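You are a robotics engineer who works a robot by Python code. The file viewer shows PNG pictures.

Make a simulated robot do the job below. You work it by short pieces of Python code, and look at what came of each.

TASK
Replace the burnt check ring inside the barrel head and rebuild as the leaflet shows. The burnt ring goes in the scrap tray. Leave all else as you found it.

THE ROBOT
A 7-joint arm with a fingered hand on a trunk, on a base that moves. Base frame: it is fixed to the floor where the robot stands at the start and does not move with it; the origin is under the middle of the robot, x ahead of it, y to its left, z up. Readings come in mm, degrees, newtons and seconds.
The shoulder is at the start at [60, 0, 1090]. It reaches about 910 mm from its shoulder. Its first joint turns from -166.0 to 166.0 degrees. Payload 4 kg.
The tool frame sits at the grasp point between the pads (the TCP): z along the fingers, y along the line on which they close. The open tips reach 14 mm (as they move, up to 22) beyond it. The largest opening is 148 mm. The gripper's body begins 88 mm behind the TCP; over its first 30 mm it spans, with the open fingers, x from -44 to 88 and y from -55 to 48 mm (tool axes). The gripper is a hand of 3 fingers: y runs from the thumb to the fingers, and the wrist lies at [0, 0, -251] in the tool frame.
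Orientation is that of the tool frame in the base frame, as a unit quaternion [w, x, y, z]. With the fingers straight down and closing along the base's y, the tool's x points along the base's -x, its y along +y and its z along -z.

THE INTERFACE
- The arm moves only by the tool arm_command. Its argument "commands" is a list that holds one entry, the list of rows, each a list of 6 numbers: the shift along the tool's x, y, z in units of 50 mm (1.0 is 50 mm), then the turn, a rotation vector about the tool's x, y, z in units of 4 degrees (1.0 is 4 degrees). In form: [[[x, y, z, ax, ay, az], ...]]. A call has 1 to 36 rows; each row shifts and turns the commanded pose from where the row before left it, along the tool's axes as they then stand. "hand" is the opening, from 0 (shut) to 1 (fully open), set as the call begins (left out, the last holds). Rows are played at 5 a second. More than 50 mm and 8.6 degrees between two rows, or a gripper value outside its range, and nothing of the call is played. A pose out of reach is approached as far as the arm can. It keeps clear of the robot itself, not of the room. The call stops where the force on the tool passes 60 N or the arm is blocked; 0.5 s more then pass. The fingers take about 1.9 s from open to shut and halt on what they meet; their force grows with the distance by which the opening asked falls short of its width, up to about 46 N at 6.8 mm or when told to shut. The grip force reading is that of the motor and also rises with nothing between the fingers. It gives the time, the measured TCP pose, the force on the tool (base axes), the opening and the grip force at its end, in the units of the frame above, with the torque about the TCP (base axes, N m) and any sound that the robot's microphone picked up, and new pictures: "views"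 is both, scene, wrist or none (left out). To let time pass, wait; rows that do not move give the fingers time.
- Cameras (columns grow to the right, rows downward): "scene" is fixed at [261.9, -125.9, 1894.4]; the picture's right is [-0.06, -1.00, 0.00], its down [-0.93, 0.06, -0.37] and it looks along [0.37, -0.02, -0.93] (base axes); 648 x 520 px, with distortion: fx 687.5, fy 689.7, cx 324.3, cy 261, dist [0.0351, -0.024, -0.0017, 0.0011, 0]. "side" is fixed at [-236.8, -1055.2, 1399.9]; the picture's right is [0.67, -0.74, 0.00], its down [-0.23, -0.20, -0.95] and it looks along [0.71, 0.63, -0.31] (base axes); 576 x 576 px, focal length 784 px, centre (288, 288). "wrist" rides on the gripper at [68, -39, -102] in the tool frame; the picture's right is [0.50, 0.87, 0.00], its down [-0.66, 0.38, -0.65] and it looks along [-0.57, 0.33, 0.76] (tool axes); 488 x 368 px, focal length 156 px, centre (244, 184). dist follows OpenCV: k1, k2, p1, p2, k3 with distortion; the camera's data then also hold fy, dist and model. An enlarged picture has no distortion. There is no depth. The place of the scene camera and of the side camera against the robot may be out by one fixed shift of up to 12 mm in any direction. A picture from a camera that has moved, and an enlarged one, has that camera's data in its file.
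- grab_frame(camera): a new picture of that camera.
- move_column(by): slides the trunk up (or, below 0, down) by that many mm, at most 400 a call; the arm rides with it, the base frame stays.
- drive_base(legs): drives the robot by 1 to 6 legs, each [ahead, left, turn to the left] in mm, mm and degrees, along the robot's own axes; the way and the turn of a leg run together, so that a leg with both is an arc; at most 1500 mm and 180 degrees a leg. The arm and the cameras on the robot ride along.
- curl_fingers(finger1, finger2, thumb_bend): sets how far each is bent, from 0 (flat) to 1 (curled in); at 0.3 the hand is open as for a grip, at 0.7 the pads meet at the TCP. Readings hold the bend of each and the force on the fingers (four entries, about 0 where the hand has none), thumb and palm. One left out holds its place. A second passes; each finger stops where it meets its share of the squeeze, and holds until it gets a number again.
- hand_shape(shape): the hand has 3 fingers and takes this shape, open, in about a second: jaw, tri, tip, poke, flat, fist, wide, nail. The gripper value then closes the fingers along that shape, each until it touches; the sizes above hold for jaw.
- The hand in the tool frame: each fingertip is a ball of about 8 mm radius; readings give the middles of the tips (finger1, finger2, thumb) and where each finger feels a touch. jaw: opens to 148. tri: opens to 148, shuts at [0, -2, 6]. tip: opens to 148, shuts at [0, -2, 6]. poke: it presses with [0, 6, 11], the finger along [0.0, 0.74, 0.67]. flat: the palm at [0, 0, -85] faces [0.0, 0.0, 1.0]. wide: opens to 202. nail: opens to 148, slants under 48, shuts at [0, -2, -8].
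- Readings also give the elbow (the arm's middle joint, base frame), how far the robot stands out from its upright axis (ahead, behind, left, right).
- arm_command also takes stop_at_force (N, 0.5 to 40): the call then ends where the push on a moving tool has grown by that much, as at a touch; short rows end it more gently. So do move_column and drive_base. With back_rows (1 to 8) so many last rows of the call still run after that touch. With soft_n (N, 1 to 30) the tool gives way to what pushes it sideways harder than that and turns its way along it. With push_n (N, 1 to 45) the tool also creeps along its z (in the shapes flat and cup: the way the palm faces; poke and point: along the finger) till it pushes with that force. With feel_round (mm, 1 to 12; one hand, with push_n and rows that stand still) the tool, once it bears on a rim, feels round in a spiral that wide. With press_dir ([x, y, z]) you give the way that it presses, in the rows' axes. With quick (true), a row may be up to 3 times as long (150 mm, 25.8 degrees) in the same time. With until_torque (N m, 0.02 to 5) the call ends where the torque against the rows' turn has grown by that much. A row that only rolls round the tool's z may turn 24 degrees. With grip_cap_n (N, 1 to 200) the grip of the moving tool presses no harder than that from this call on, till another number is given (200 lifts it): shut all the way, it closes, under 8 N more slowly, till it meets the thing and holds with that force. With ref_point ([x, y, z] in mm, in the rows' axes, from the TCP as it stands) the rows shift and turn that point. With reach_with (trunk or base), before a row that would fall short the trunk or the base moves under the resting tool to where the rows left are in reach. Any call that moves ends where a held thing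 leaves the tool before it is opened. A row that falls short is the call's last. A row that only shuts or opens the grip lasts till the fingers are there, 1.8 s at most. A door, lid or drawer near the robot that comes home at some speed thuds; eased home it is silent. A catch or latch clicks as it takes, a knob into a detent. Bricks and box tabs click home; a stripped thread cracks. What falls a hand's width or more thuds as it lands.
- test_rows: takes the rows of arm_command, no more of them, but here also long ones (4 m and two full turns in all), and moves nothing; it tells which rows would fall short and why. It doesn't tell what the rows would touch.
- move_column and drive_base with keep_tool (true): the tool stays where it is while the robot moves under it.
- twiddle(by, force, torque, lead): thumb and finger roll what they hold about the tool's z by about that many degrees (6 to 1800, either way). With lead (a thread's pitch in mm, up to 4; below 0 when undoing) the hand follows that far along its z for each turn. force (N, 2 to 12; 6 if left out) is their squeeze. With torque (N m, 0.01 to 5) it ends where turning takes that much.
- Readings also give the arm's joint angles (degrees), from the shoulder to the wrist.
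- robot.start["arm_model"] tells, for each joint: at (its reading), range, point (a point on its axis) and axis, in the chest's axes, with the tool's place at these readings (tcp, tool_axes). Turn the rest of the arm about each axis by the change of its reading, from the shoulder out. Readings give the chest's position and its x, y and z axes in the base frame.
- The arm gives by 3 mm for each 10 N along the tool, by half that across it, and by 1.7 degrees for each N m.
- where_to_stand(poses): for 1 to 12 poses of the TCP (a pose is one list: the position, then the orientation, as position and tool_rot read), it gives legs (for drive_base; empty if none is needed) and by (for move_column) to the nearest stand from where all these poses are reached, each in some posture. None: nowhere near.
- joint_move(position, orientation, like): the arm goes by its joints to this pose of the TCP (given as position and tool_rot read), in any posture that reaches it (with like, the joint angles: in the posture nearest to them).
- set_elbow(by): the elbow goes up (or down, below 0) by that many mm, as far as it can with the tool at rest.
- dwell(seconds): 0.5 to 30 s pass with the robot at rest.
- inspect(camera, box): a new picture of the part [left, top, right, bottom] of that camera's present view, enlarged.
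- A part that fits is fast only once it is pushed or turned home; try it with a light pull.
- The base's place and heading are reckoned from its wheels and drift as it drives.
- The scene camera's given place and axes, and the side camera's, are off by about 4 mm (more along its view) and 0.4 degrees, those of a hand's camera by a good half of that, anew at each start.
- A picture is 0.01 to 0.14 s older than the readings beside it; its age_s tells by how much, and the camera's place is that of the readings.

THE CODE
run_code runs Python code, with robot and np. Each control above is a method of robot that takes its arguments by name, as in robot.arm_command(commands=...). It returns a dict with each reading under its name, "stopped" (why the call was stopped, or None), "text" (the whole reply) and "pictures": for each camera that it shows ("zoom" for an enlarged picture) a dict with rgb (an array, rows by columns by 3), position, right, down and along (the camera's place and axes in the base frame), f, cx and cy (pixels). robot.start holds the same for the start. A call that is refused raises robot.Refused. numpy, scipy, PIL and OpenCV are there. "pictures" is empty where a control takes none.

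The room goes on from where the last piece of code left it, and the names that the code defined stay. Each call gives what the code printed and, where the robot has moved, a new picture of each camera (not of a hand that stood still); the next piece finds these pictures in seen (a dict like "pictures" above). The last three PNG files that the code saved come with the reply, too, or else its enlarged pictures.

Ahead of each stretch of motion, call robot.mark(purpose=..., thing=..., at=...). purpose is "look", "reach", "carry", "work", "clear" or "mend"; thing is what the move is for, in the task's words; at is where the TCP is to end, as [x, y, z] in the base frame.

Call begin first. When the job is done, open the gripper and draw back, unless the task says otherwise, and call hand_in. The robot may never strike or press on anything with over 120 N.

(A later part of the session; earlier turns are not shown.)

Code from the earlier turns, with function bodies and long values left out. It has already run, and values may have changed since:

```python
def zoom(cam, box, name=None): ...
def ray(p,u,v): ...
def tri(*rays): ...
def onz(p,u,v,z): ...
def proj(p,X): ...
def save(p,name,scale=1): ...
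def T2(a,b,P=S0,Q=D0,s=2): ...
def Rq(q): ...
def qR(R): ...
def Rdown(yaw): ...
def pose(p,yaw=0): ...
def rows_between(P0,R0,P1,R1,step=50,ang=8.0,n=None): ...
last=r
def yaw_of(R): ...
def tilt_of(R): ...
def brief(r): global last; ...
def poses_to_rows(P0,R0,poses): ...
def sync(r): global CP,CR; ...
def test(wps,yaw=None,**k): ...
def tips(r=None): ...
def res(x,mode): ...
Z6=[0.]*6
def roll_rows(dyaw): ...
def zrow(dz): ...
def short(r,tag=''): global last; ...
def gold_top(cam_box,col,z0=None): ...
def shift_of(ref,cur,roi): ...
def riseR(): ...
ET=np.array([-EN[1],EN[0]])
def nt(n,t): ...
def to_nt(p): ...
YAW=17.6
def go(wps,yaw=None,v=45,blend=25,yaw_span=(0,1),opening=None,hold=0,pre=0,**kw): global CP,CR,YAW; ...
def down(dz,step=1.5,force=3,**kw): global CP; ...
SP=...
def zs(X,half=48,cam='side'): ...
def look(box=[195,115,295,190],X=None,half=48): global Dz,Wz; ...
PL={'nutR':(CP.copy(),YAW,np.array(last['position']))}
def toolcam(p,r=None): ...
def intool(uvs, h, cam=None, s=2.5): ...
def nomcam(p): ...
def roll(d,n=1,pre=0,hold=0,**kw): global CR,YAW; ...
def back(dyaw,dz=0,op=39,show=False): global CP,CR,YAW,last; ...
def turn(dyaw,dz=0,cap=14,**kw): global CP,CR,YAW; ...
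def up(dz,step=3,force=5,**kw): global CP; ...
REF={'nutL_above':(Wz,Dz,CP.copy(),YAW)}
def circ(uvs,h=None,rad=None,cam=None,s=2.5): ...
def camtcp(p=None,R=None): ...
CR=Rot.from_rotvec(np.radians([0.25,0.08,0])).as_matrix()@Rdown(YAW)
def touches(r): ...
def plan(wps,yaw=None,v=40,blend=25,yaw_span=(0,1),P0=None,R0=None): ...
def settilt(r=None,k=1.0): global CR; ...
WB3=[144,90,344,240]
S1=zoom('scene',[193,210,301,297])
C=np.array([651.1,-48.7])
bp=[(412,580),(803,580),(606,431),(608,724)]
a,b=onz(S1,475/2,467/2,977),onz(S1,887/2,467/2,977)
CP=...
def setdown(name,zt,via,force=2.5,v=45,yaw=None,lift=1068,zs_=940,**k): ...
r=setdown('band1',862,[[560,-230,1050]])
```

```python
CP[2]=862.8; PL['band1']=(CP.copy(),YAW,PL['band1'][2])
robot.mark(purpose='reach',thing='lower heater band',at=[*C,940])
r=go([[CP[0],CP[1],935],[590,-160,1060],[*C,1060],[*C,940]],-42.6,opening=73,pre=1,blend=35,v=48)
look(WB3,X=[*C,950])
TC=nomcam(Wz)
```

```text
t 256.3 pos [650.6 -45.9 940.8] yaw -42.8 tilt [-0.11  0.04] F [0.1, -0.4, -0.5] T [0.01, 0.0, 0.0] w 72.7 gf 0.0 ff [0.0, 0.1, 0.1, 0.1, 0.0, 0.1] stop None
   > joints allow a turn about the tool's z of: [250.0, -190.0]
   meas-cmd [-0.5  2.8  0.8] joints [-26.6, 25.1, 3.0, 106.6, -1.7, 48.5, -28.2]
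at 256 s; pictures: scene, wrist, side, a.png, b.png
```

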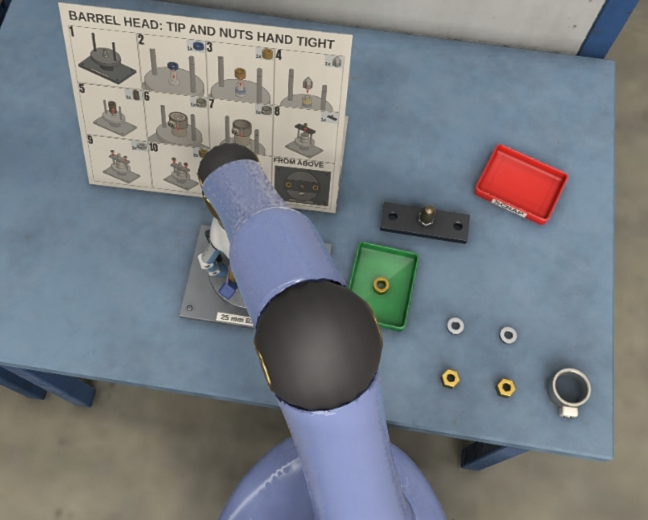

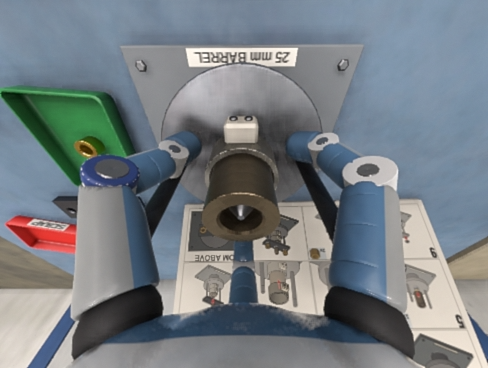

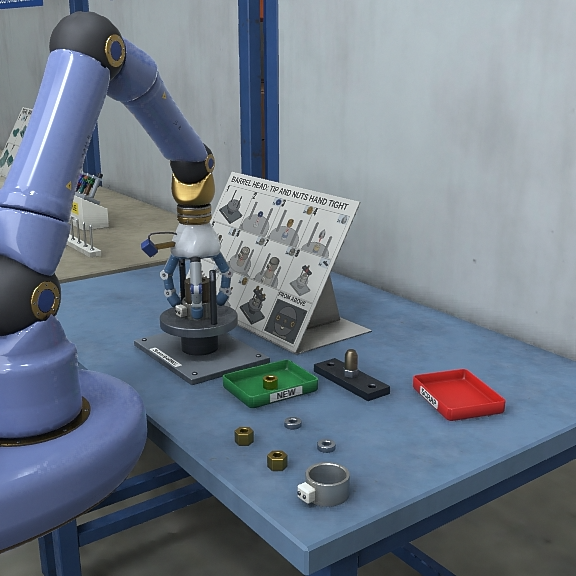

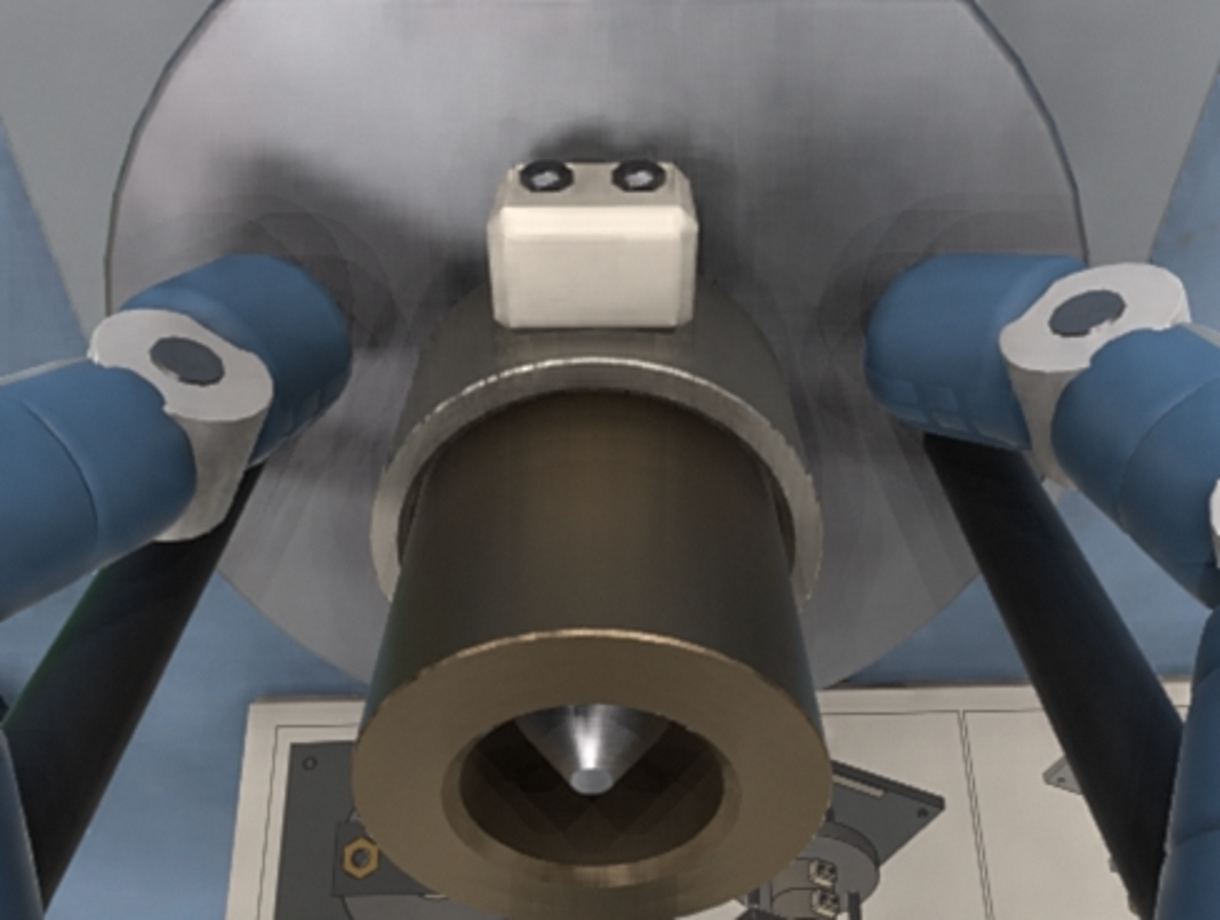

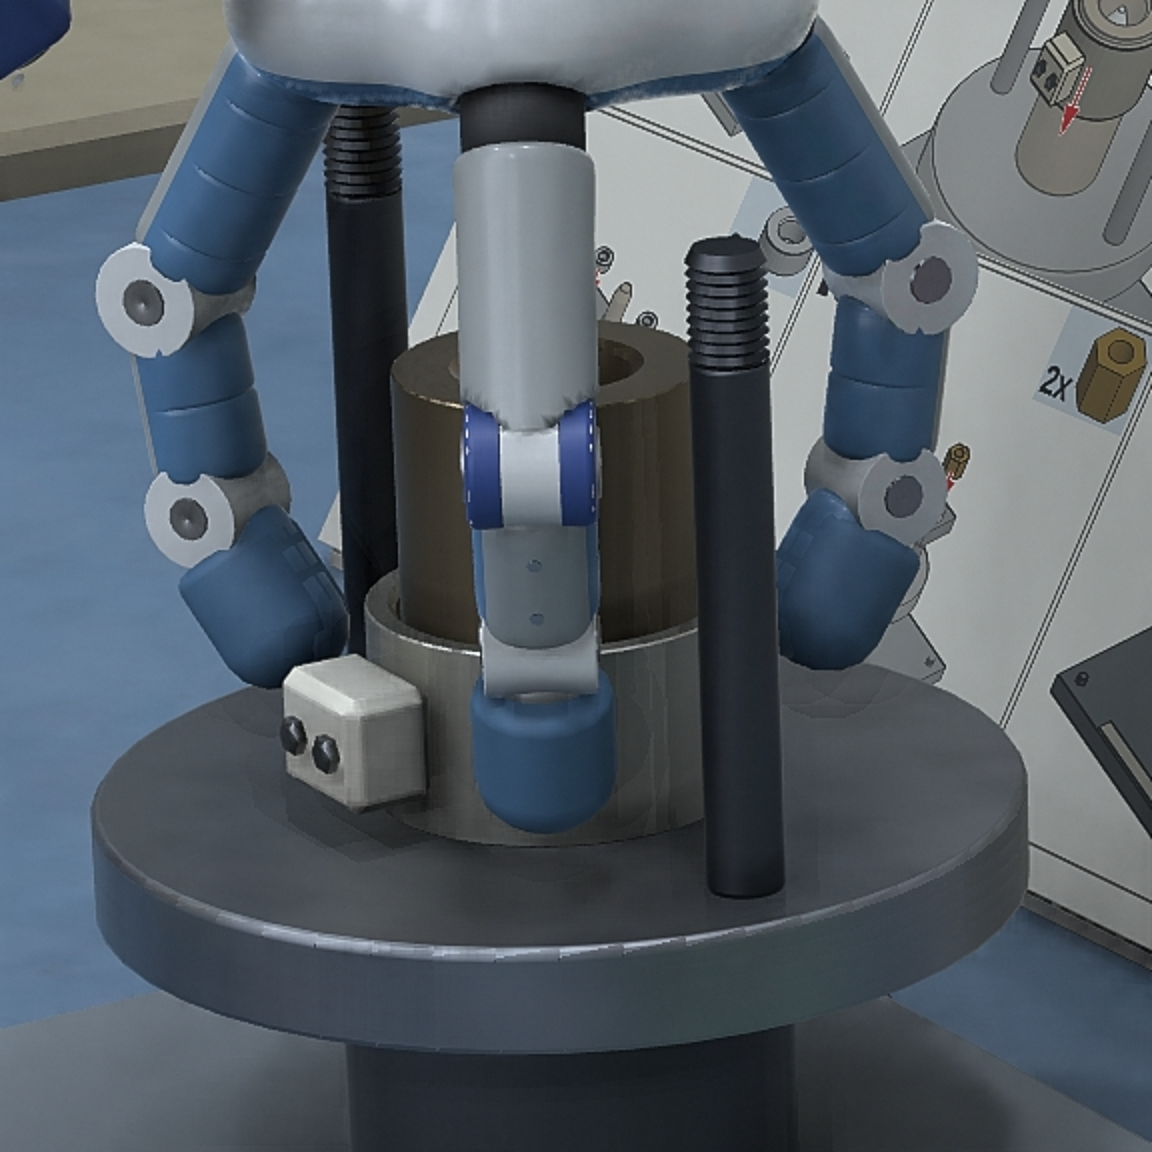

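```python
robot.mark(purpose='carry',thing='lower heater band',at=[*SP['band2'],863])
def shift(dx,dy,dz=0,n=1,pre=0,hold=0,**kw):
    global CP
    d=CR.T@np.array([dx,dy,dz])/50/n
    r=robot.arm_command(commands=[[Z6]*pre+[[*map(float,d),0,0,0]]*n+[Z6]*hold],**kw)
    if r['stopped']: CP=np.array([CP[0]+dx,CP[1]+dy,r['position'][2]])
    else: CP=CP+[dx,dy,dz]
    brief(r); return r
r=shift(*(-1.3*ET),hold=1,hand=0.15,grip_cap_n=15)
CP[:2]=C
REF['band2_seated']=(zoom('wrist',WB3),None,CP.copy(),YAW)
r=robot.arm_command(commands=[[zrow(x) for x in (3,6,9,11,12,12,10,6,3)]]); brief(r)
if not r['stopped']: CP=CP+[0,0,72]
look(WB3,X=[*C,990])
```

```text
t 257.2 pos [650.4 -46.8 940.9] yaw -42.8 tilt [-0.11  0.04] F [0.0, 0.2, 0.5] T [0.0, 0.0, -0.05] w 47.6 gf 14.2 ff [3.0, 3.2, 0.0, 0.1, 2.8, 0.0] stop None
   > touch: [[23.9, 13.7, 6.9], [-23.9, 15.7, 7.5], [-0.6, -27.4, 7.5]]
   > joints allow a turn about the tool's z of: [250.0, -190.0]
t 259.6 pos [ 651.9  -50.2 1012.5] yaw -42.8 tilt [-0.11  0.04] F [0.0, -0.8, -1.2] T [0.01, -0.01, -0.02] w 51.2 gf 15.2 ff [13.4, 13.8, 0.0, 0.0, 13.1, 0.0] stop None
   > touch: [[23.6, 12.3, 5.0], [-24.1, 14.8, 6.3], [-0.5, -26.9, 5.1]]
   > joints allow a turn about the tool's z of: [250.0, -190.0]
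at 260 s; pictures: scene, wrist, side, a.png, b.png
```

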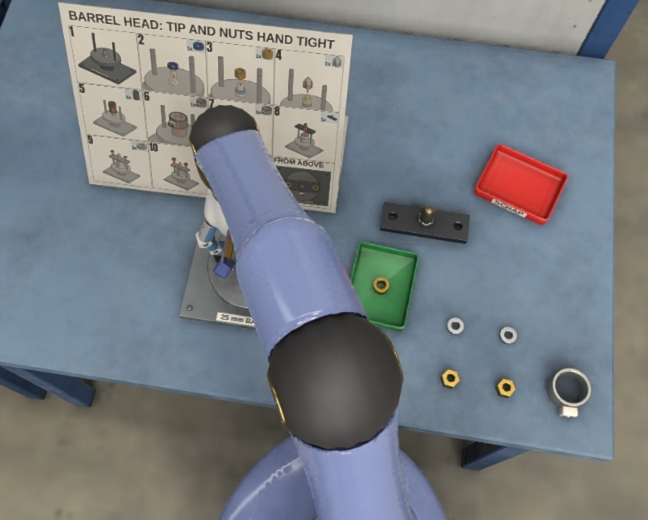

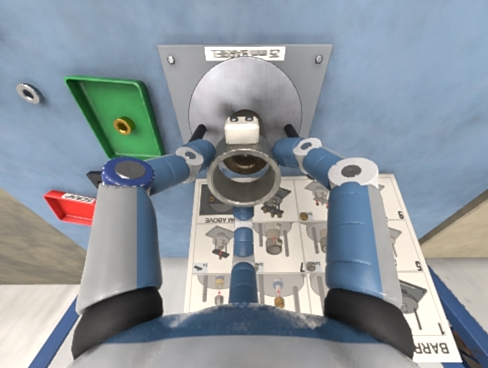

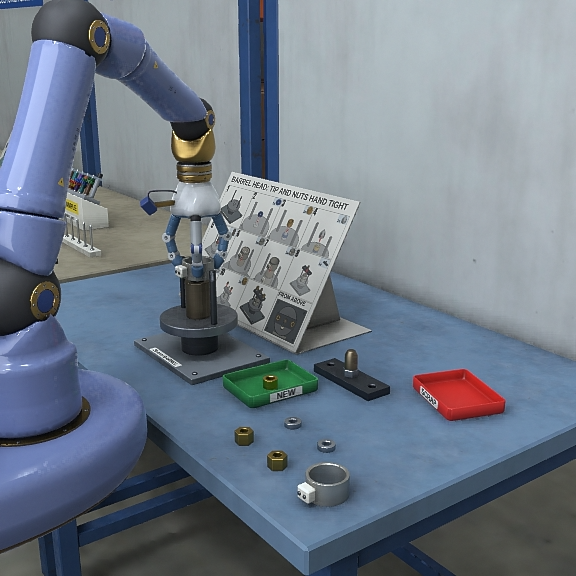

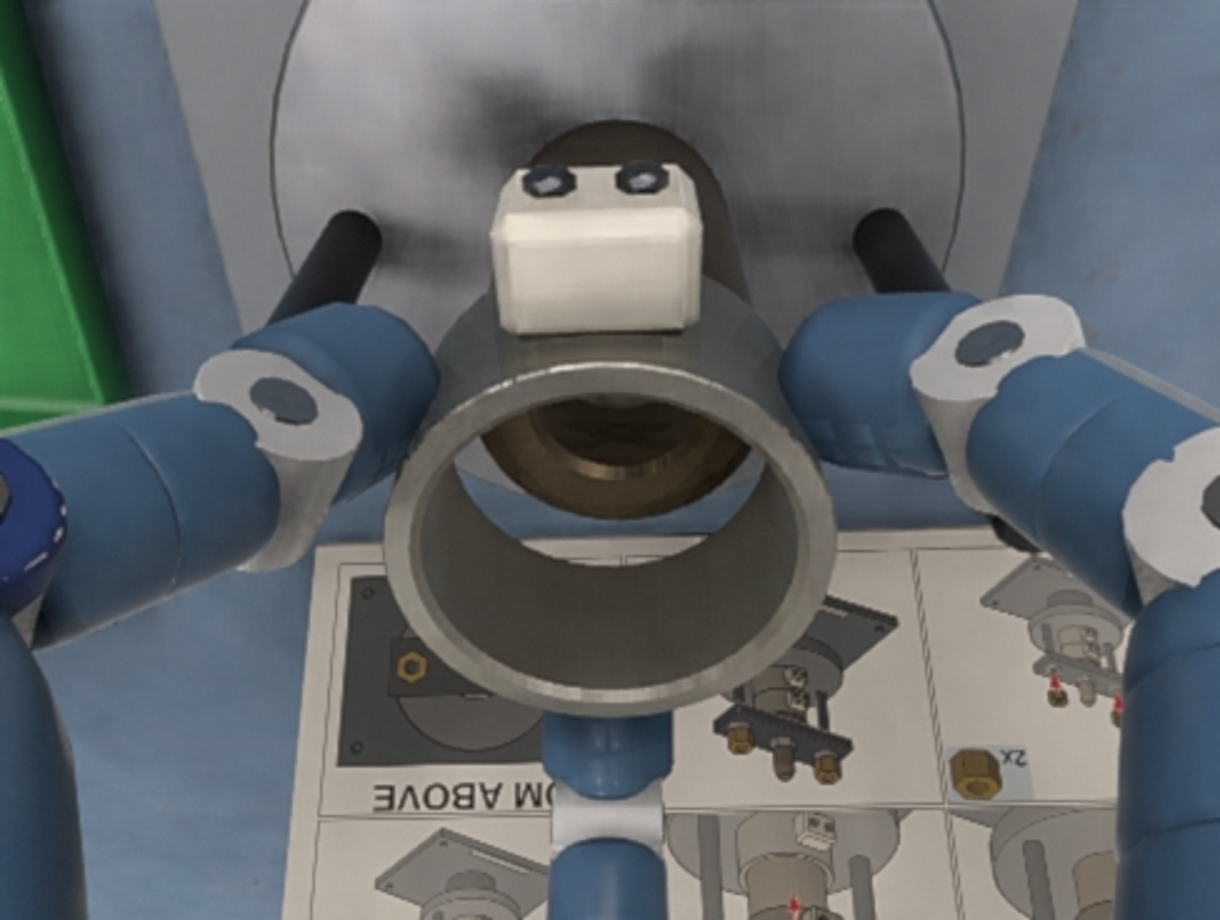

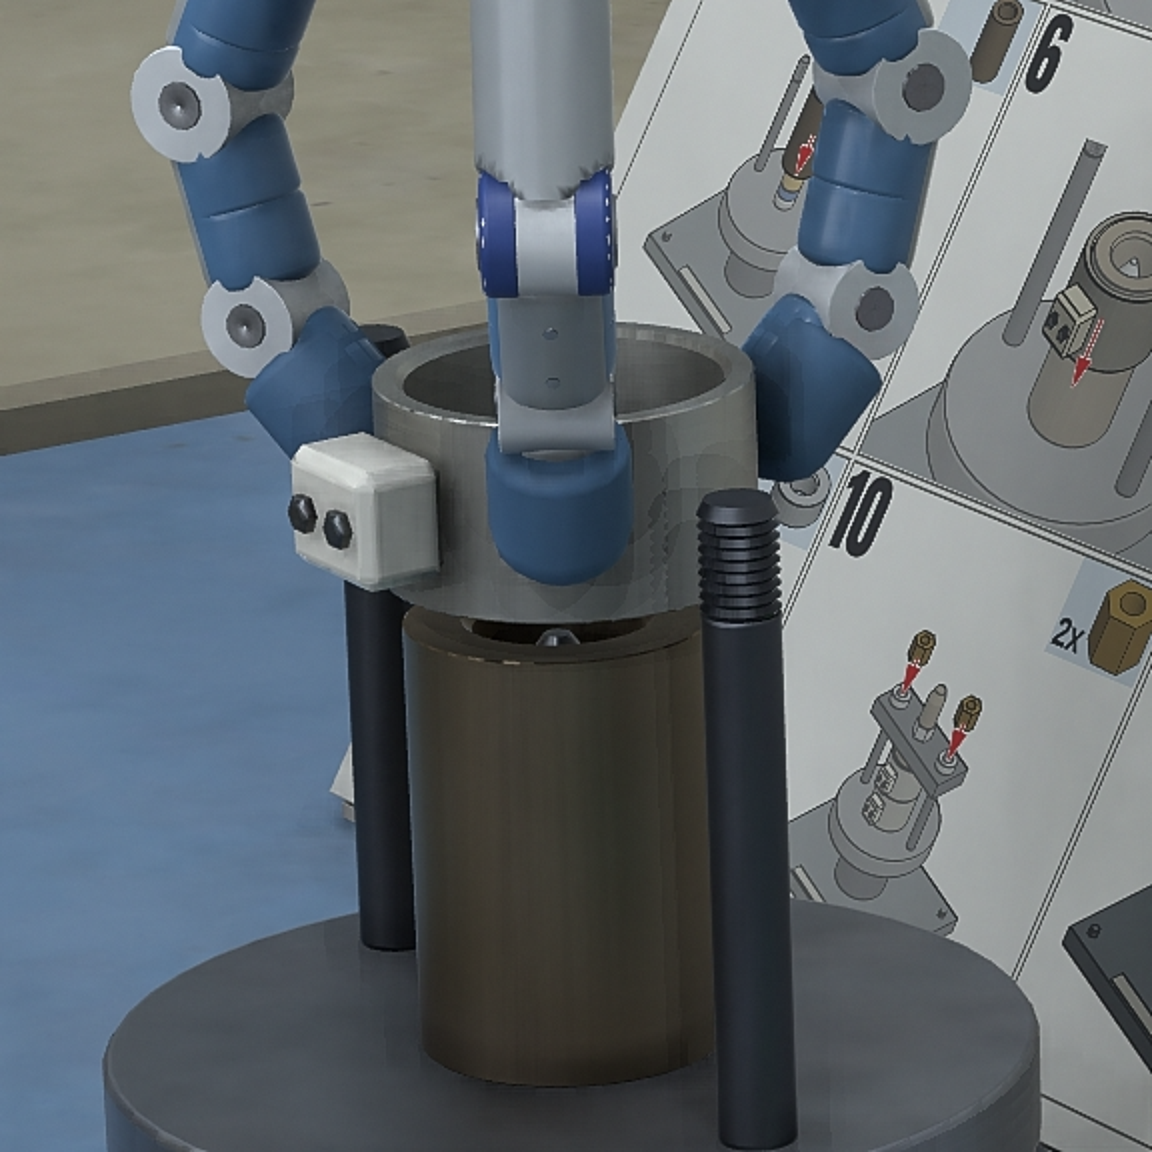

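```python
REF['band2_above']=(Wz,Dz,CP.copy(),YAW)
CP=np.array([651.1,-49.7,1012.2])
r=setdown('band2',863,[[600,-250,1050]])
look(WB3)
```

```text
t 263.7 pos [ 551.6 -543.7  869.3] yaw -42.8 tilt [-0.11  0.04] F [-0.4, -0.4, -0.7] T [-0.03, -0.02, -0.03] w 51.1 gf 15.0 ff [12.9, 14.5, 0.1, 0.1, 12.4, 0.1] stop None
   > touch: [[23.8, 14.1, 5.4], [-24.4, 14.9, 5.4], [-1.6, -26.8, 4.3]]
   > joints allow a turn about the tool's z of: [310.0, -120.0]
   meas-cmd [-0.6  -1.62  1.3 ] joints [26.9, 39.2, -13.7, 98.4, 12.4, 44.0, -105.2]
t 265.4 pos [ 551.  -543.   862.7] yaw -42.8 tilt [-0.11  0.04] F [-0.1, 0.2, -0.6] T [-0.01, 0.03, 0.01] w 51.1 gf 15.2 ff [13.6, 13.9, 0.0, 0.0, 12.6, 0.0] stop stopped in row 6: the force on the tool changed by as much as was asked; the commanded pose now lies on the row's line, as far along as the tool got
   > touch: [[24.0, 13.6, 5.8], [-25.1, 15.5, 6.3], [-1.6, -26.8, 5.3]]
   > joints allow a turn about the tool's z of: [310.0, -120.0]
   > stopped in row 6: the force on the tool changed by as much as was asked; the commanded pose now lies on the row's line, as far along as the tool got
at 265 s; pictures: scene, wrist, side, a.png, b.png
```

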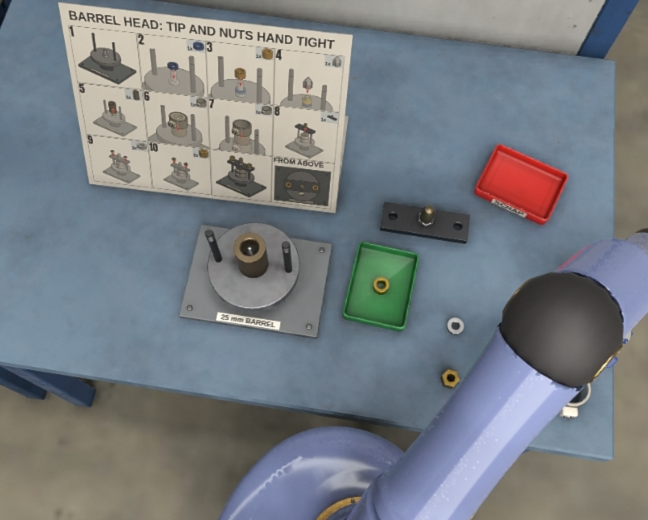

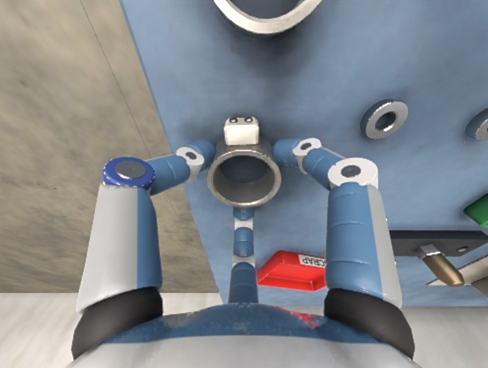

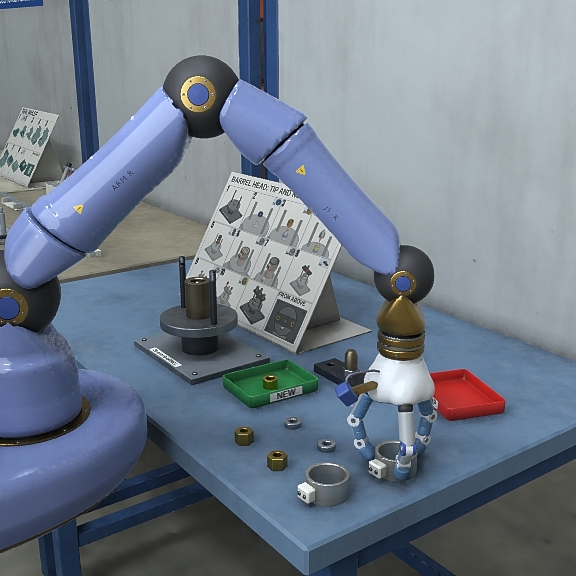

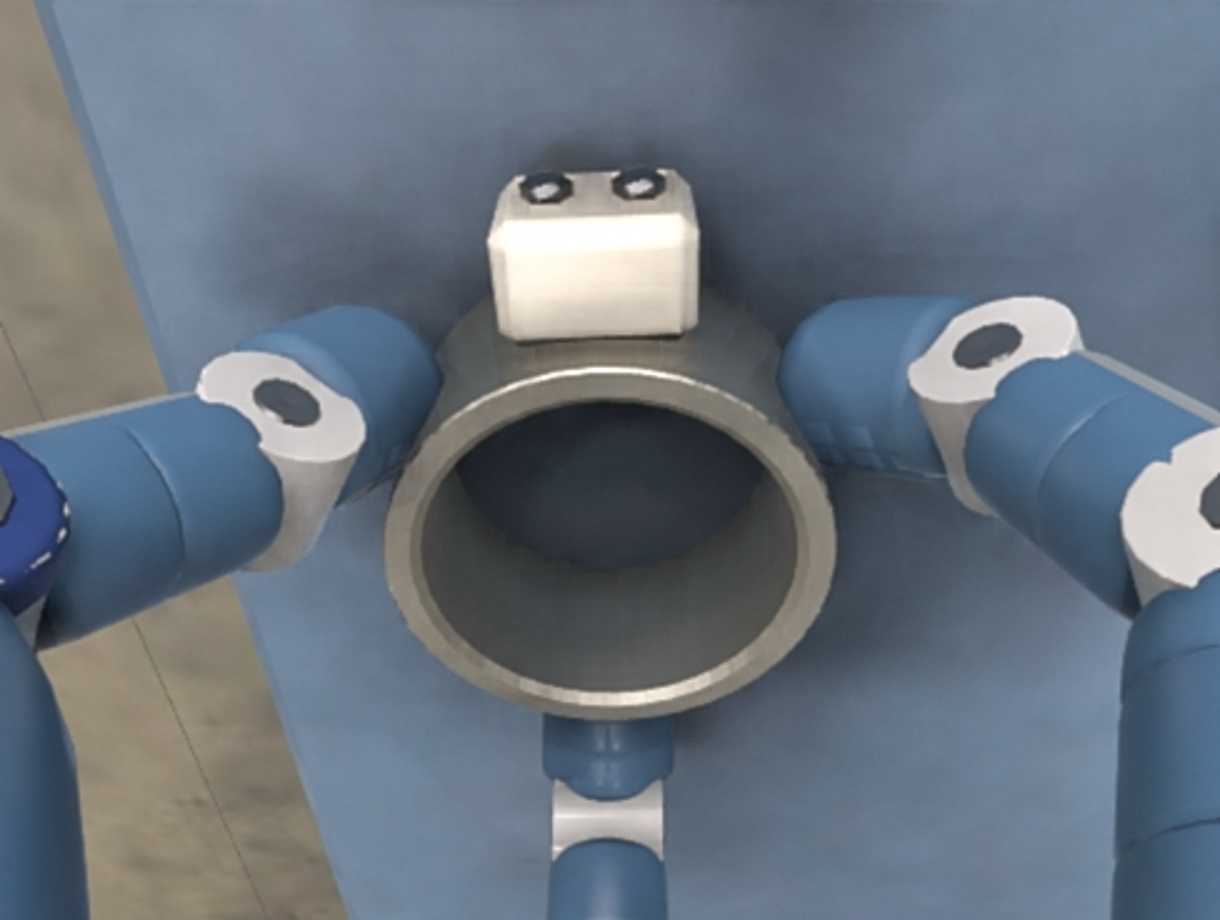

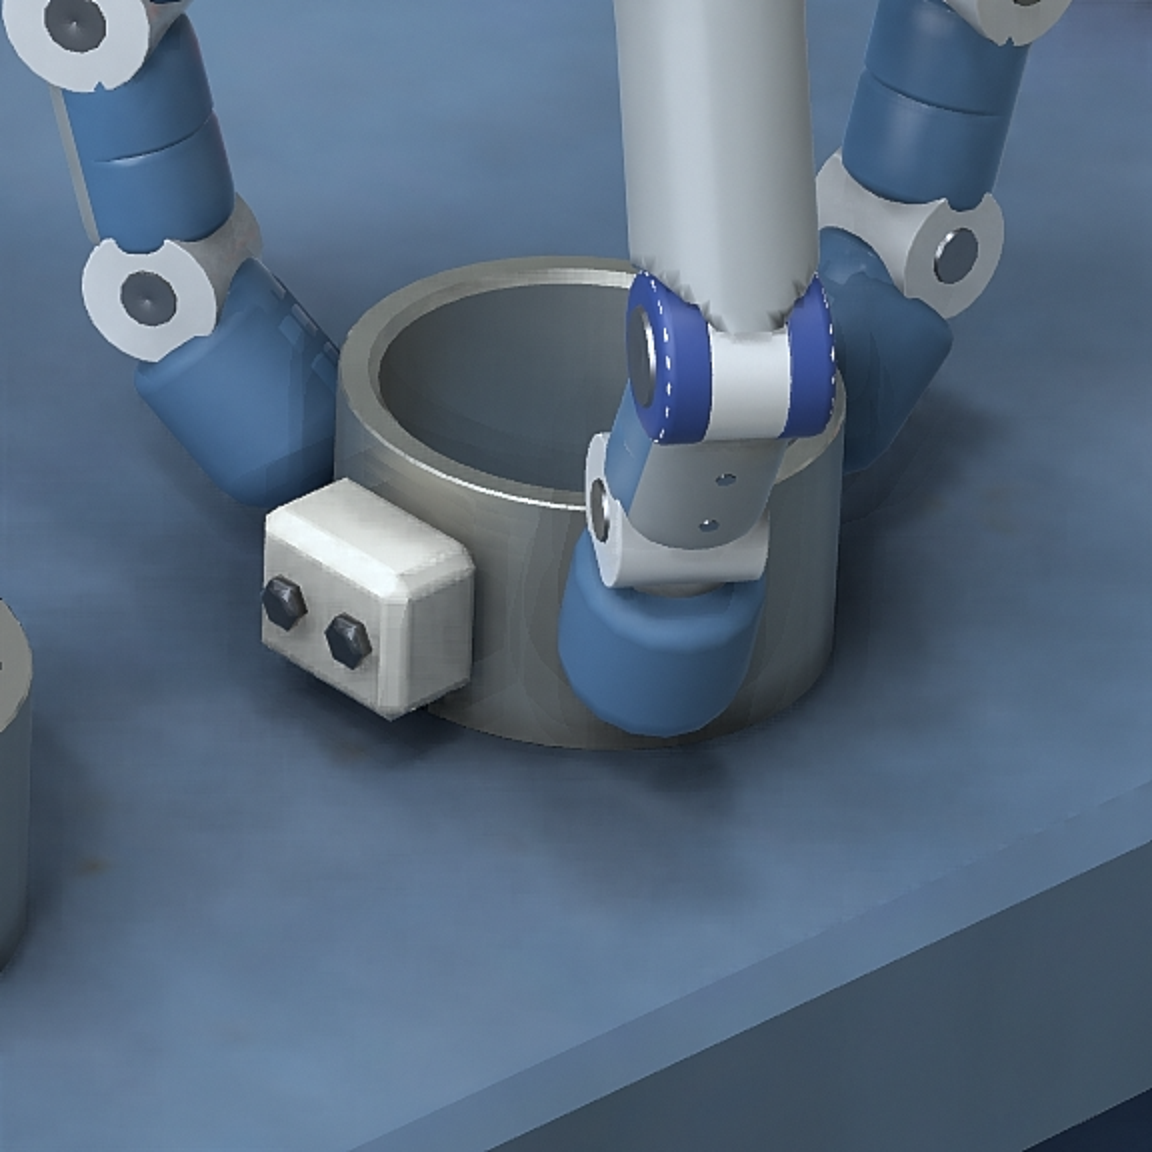

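```python
CP=np.array([551.8,-542.5,863.0]); PL['band2']=(CP.copy(),YAW,PL['band2'][2])
robot.mark(purpose='reach',thing='barrel',at=[*C,974])
r=go([[CP[0],CP[1],935],[615,-170,1060],[*C,1060],[*C,974]],-42.6,opening=67,pre=1,blend=35,v=48)
look(WB3,X=[*C,960])
TC=nomcam(Wz)
```

```text
t 270.7 pos [652.  -48.4 976. ] yaw -42.8 tilt [-0.11  0.04] F [0.7, -0.1, 0.3] T [0.02, 0.01, 0.0] w 67.4 gf 0.1 ff [0.0, 0.1, 0.0, 0.0, 0.1, 0.1] stop None
   > joints allow a turn about the tool's z of: [250.0, -190.0]
   meas-cmd [0.9 0.3 2. ] joints [-26.0, 21.8, 3.4, 104.5, -1.5, 53.7, -28.6]
at 271 s; pictures: scene, wrist, side, a.png, b.png
```

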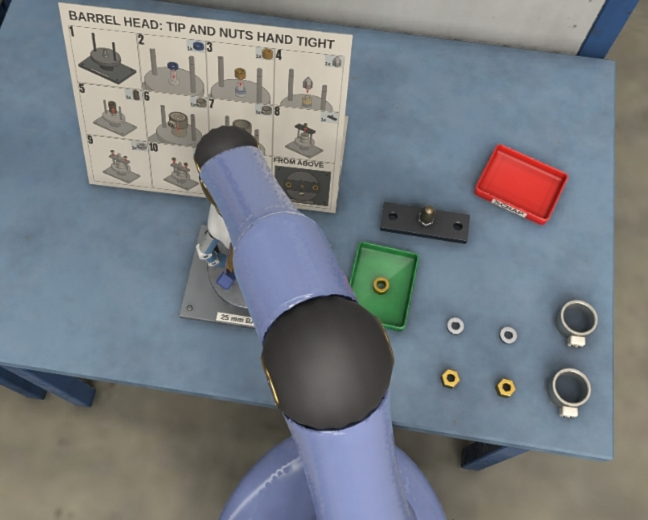

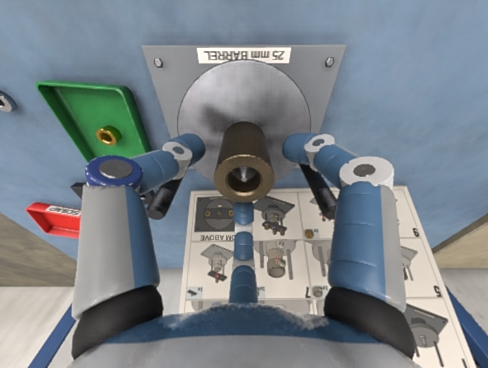

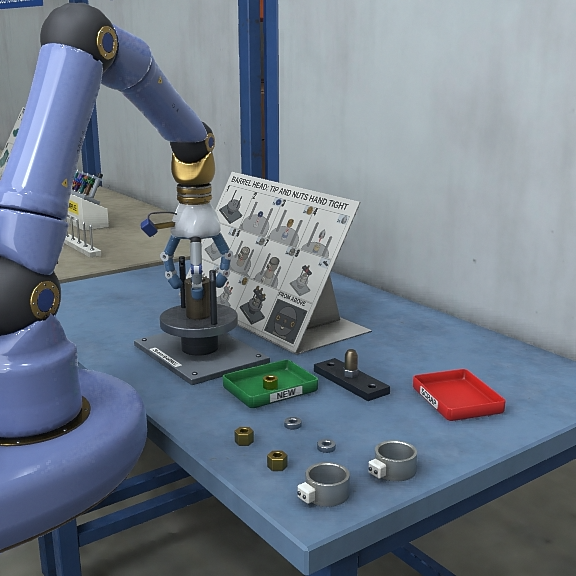

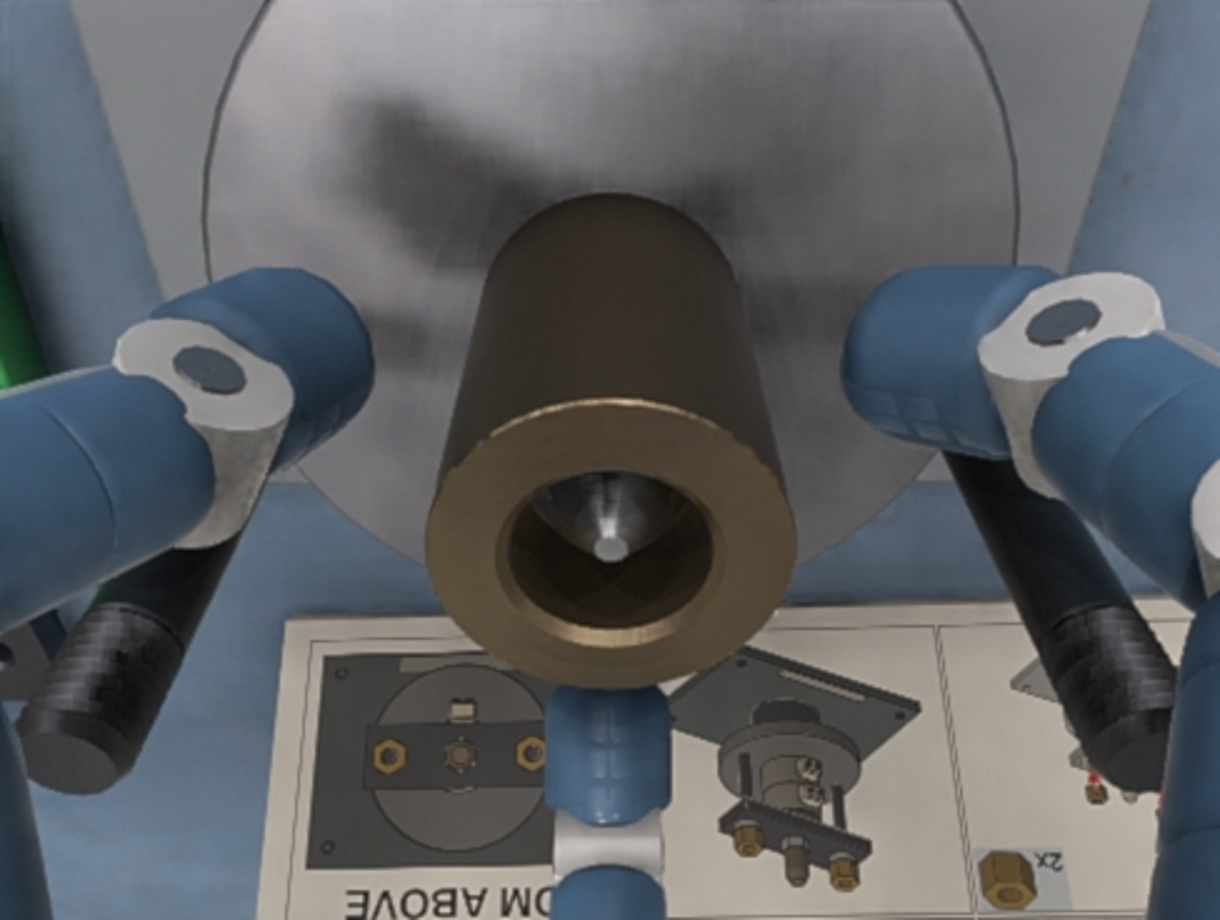

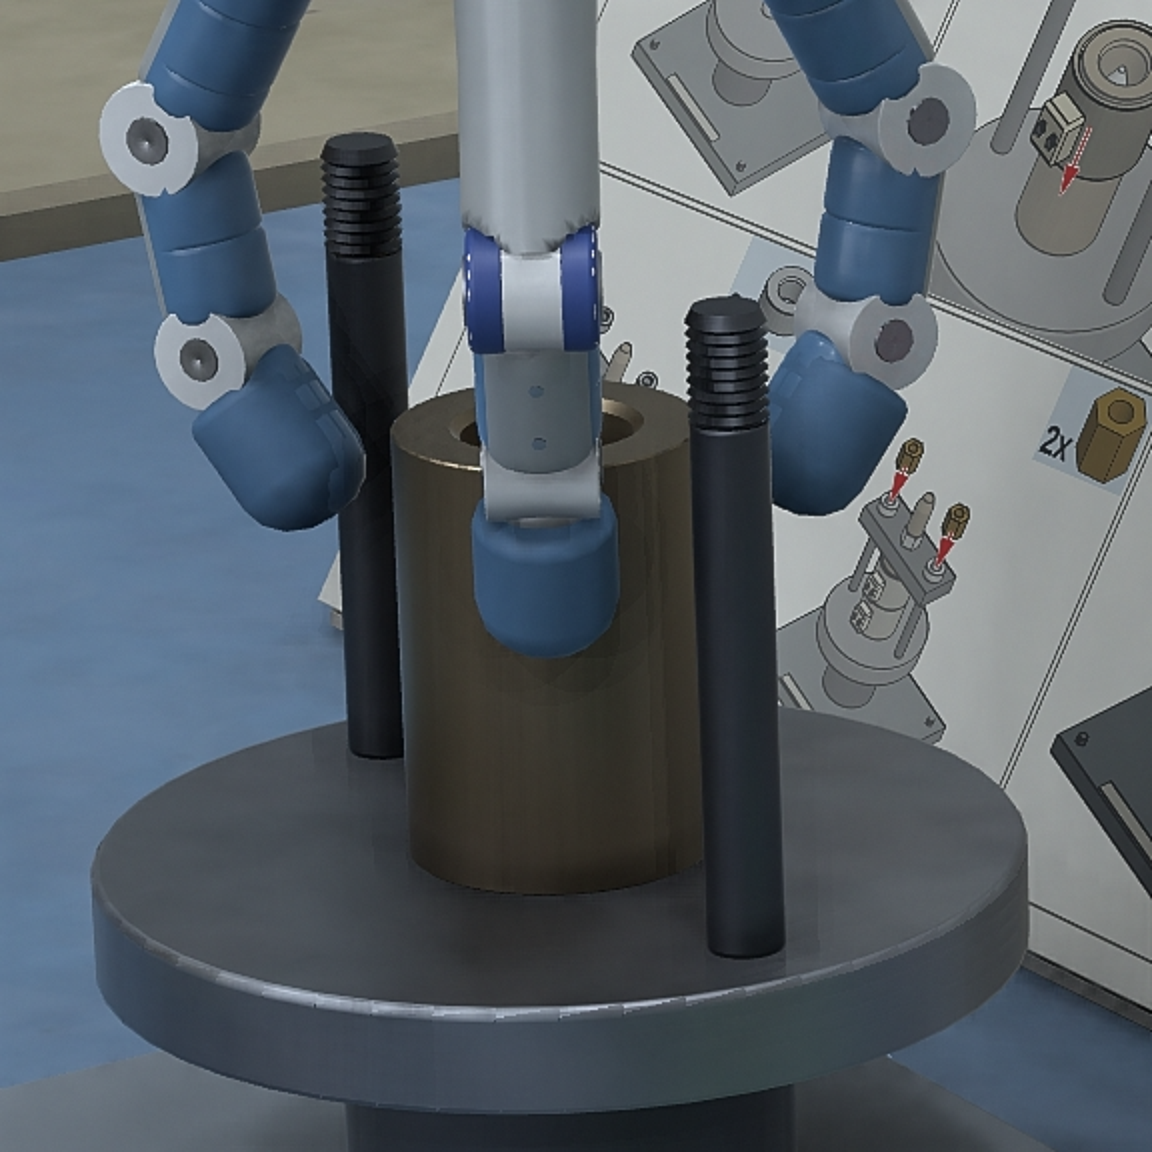

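```python
bp=[(425,543),(798,543),(611,398),(611,689)]
off,h=circ(bp,rad=23.55); print(984-h)
robot.mark(purpose='carry',thing='barrel',at=[*SP['barrel'],898])
r=robot.arm_command(commands=[[Z6,Z6]],hand=0.1,grip_cap_n=24); brief(r)
REF['barrel_seated']=(zoom('wrist',WB3),zs([*C,960]),CP.copy(),YAW)
r=robot.arm_command(commands=[[zrow(x) for x in (2,4)+(5,)*12+(3,1)]],stop_at_force=16); brief(r)
if not r['stopped']: CP=CP+[0,0,70]
look(WB3,X=[*C,975])
```

```text
tool xy [ 0.47 -0.03] h 8.99 base offset [-0.36  0.3 ] rms 0.11
975.0057232859365
t 272.0 pos [651.2 -49.9 975.1] yaw -42.8 tilt [-0.11  0.04] F [0.2, -0.9, -0.8] T [0.01, 0.01, -0.05] w 41.4 gf 24.1 ff [22.1, 21.7, 0.0, 0.0, 21.5, 0.1] stop None
   > mean force: [-0.22, -0.08, 0.34]
   > touch: [[21.6, 11.3, 5.5], [-19.4, 13.2, 5.7], [-0.4, -22.1, 4.4]]
   > joints allow a turn about the tool's z of: [250.0, -190.0]
t 275.5 pos [ 653.4  -48.7 1042.8] yaw -42.8 tilt [-0.11  0.04] F [0.2, 0.4, -5.5] T [0.01, -0.04, 0.01] w 41.4 gf 24.1 ff [20.6, 21.2, 0.0, 0.0, 21.2, 0.1] stop None
   > touch: [[21.2, 10.8, 5.6], [-18.7, 11.8, 5.1], [-1.5, -21.9, 5.1]]
   > joints allow a turn about the tool's z of: [210.0, -150.0]
at 276 s; pictures: scene, wrist, side, a.png, b.png
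```

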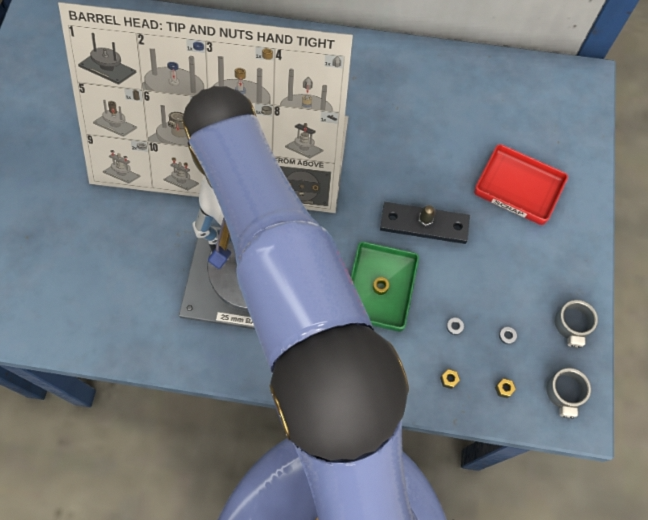

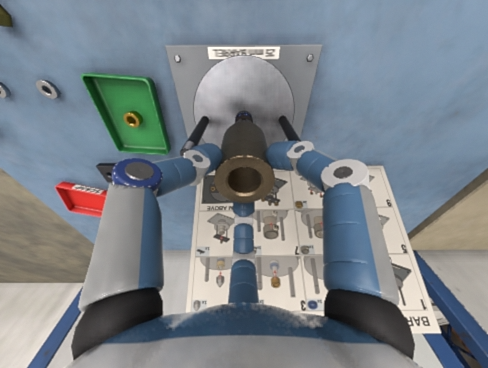

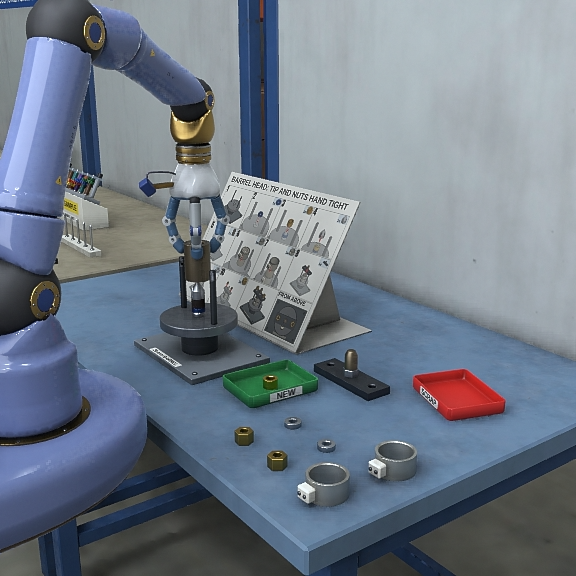

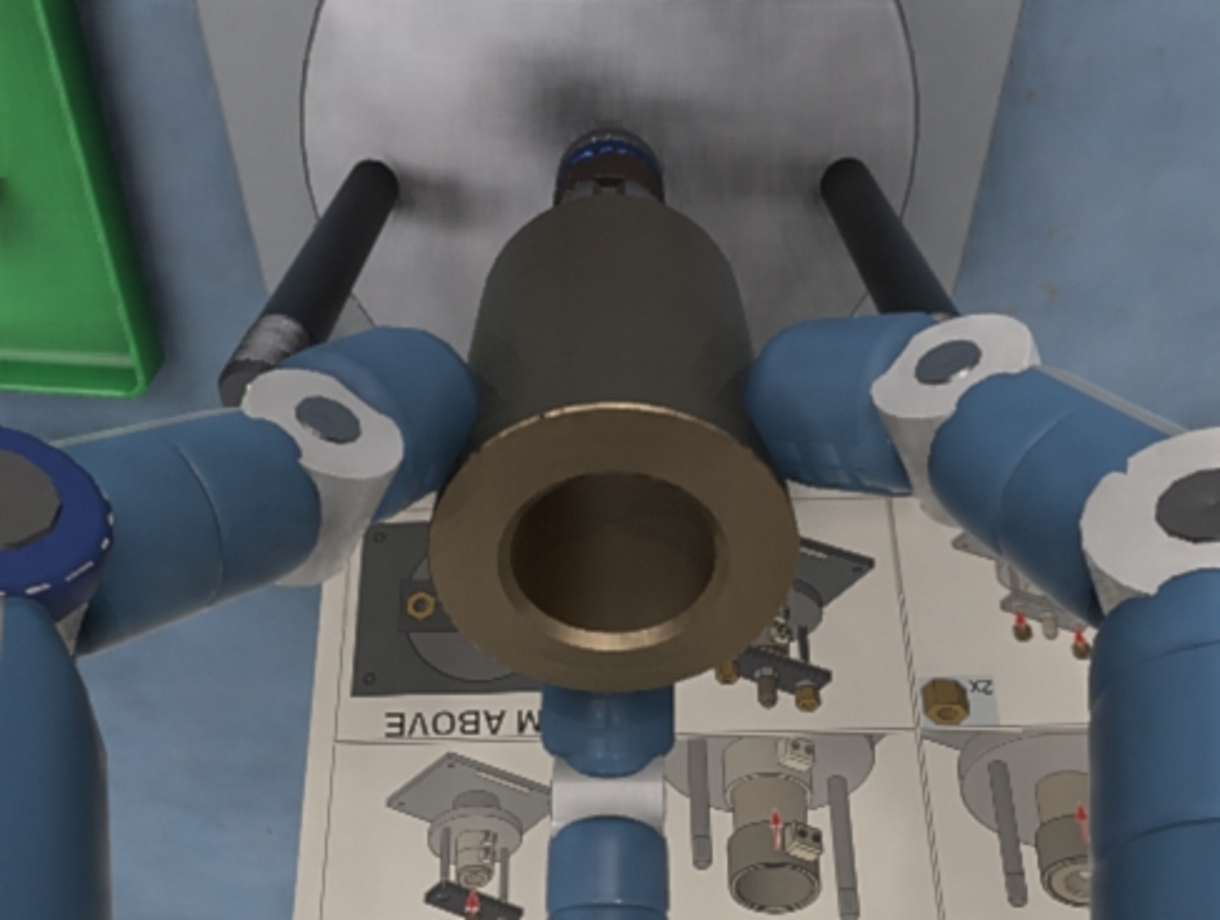

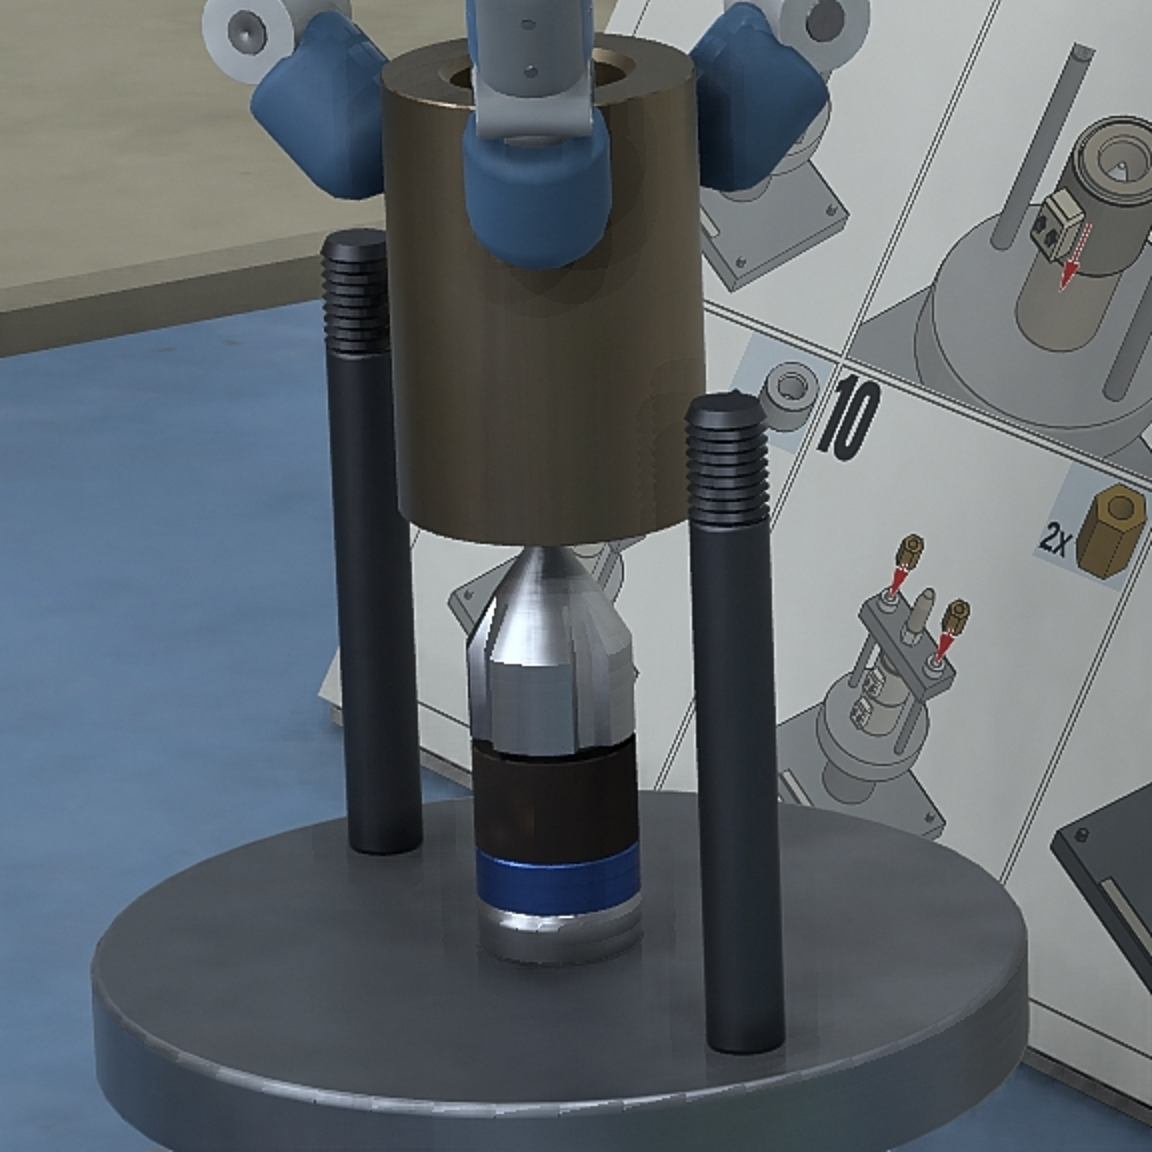

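```python
REF['barrel_above']=(Wz,Dz,CP.copy(),YAW)
SP['barrel']=nt(718,-335)
r=setdown('barrel',898,[[635,-250,1085]],force=5,lift=1100,zs_=985,v=42)
S2=zs([*C,950],26,'scene'); save(S2,'a.png',2)
D2=zs([*(C+[-2,4]),950],28); save(D2,'b.png',2)
save(zoom('wrist',WB3),'c.png',2)
```

```text
t 279.7 pos [ 631.2 -480.5  902.6] yaw -42.8 tilt [-0.11  0.04] F [-0.3, 0.3, -5.4] T [-0.02, -0.02, -0.07] w 41.4 gf 24.2 ff [19.8, 20.6, 0.0, 0.1, 20.7, 0.0] stop None
   > touch: [[20.9, 10.9, 5.8], [-18.4, 12.6, 4.6], [-0.5, -22.2, 5.1]]
   > joints allow a turn about the tool's z of: [300.0, -130.0]
   meas-cmd [ 1.05 -0.23 -0.4 ] joints [17.4, 37.6, -11.2, 93.6, 8.8, 49.8, -90.7]
t 281.3 pos [ 629.6 -482.4  898.6] yaw -42.8 tilt [-0.11  0.04] F [-0.1, -0.8, -3.8] T [0.02, 0.03, -0.03] w 41.4 gf 24.4 ff [20.7, 21.1, 0.0, 0.0, 20.3, 0.0] stop stopped in row 6: the force on the tool changed by as much as was asked; the commanded pose now lies on the row's line, as far along as the tool got
   > touch: [[21.1, 10.8, 5.6], [-19.2, 11.4, 4.8], [-1.3, -21.8, 5.4]]
   > joints allow a turn about the tool's z of: [300.0, -130.0]
   > stopped in row 6: the force on the tool changed by as much as was asked; the commanded pose now lies on the row's line, as far along as the tool got
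at 281 s; pictures: scene, wrist, side, a.png, b.png, c.png
```

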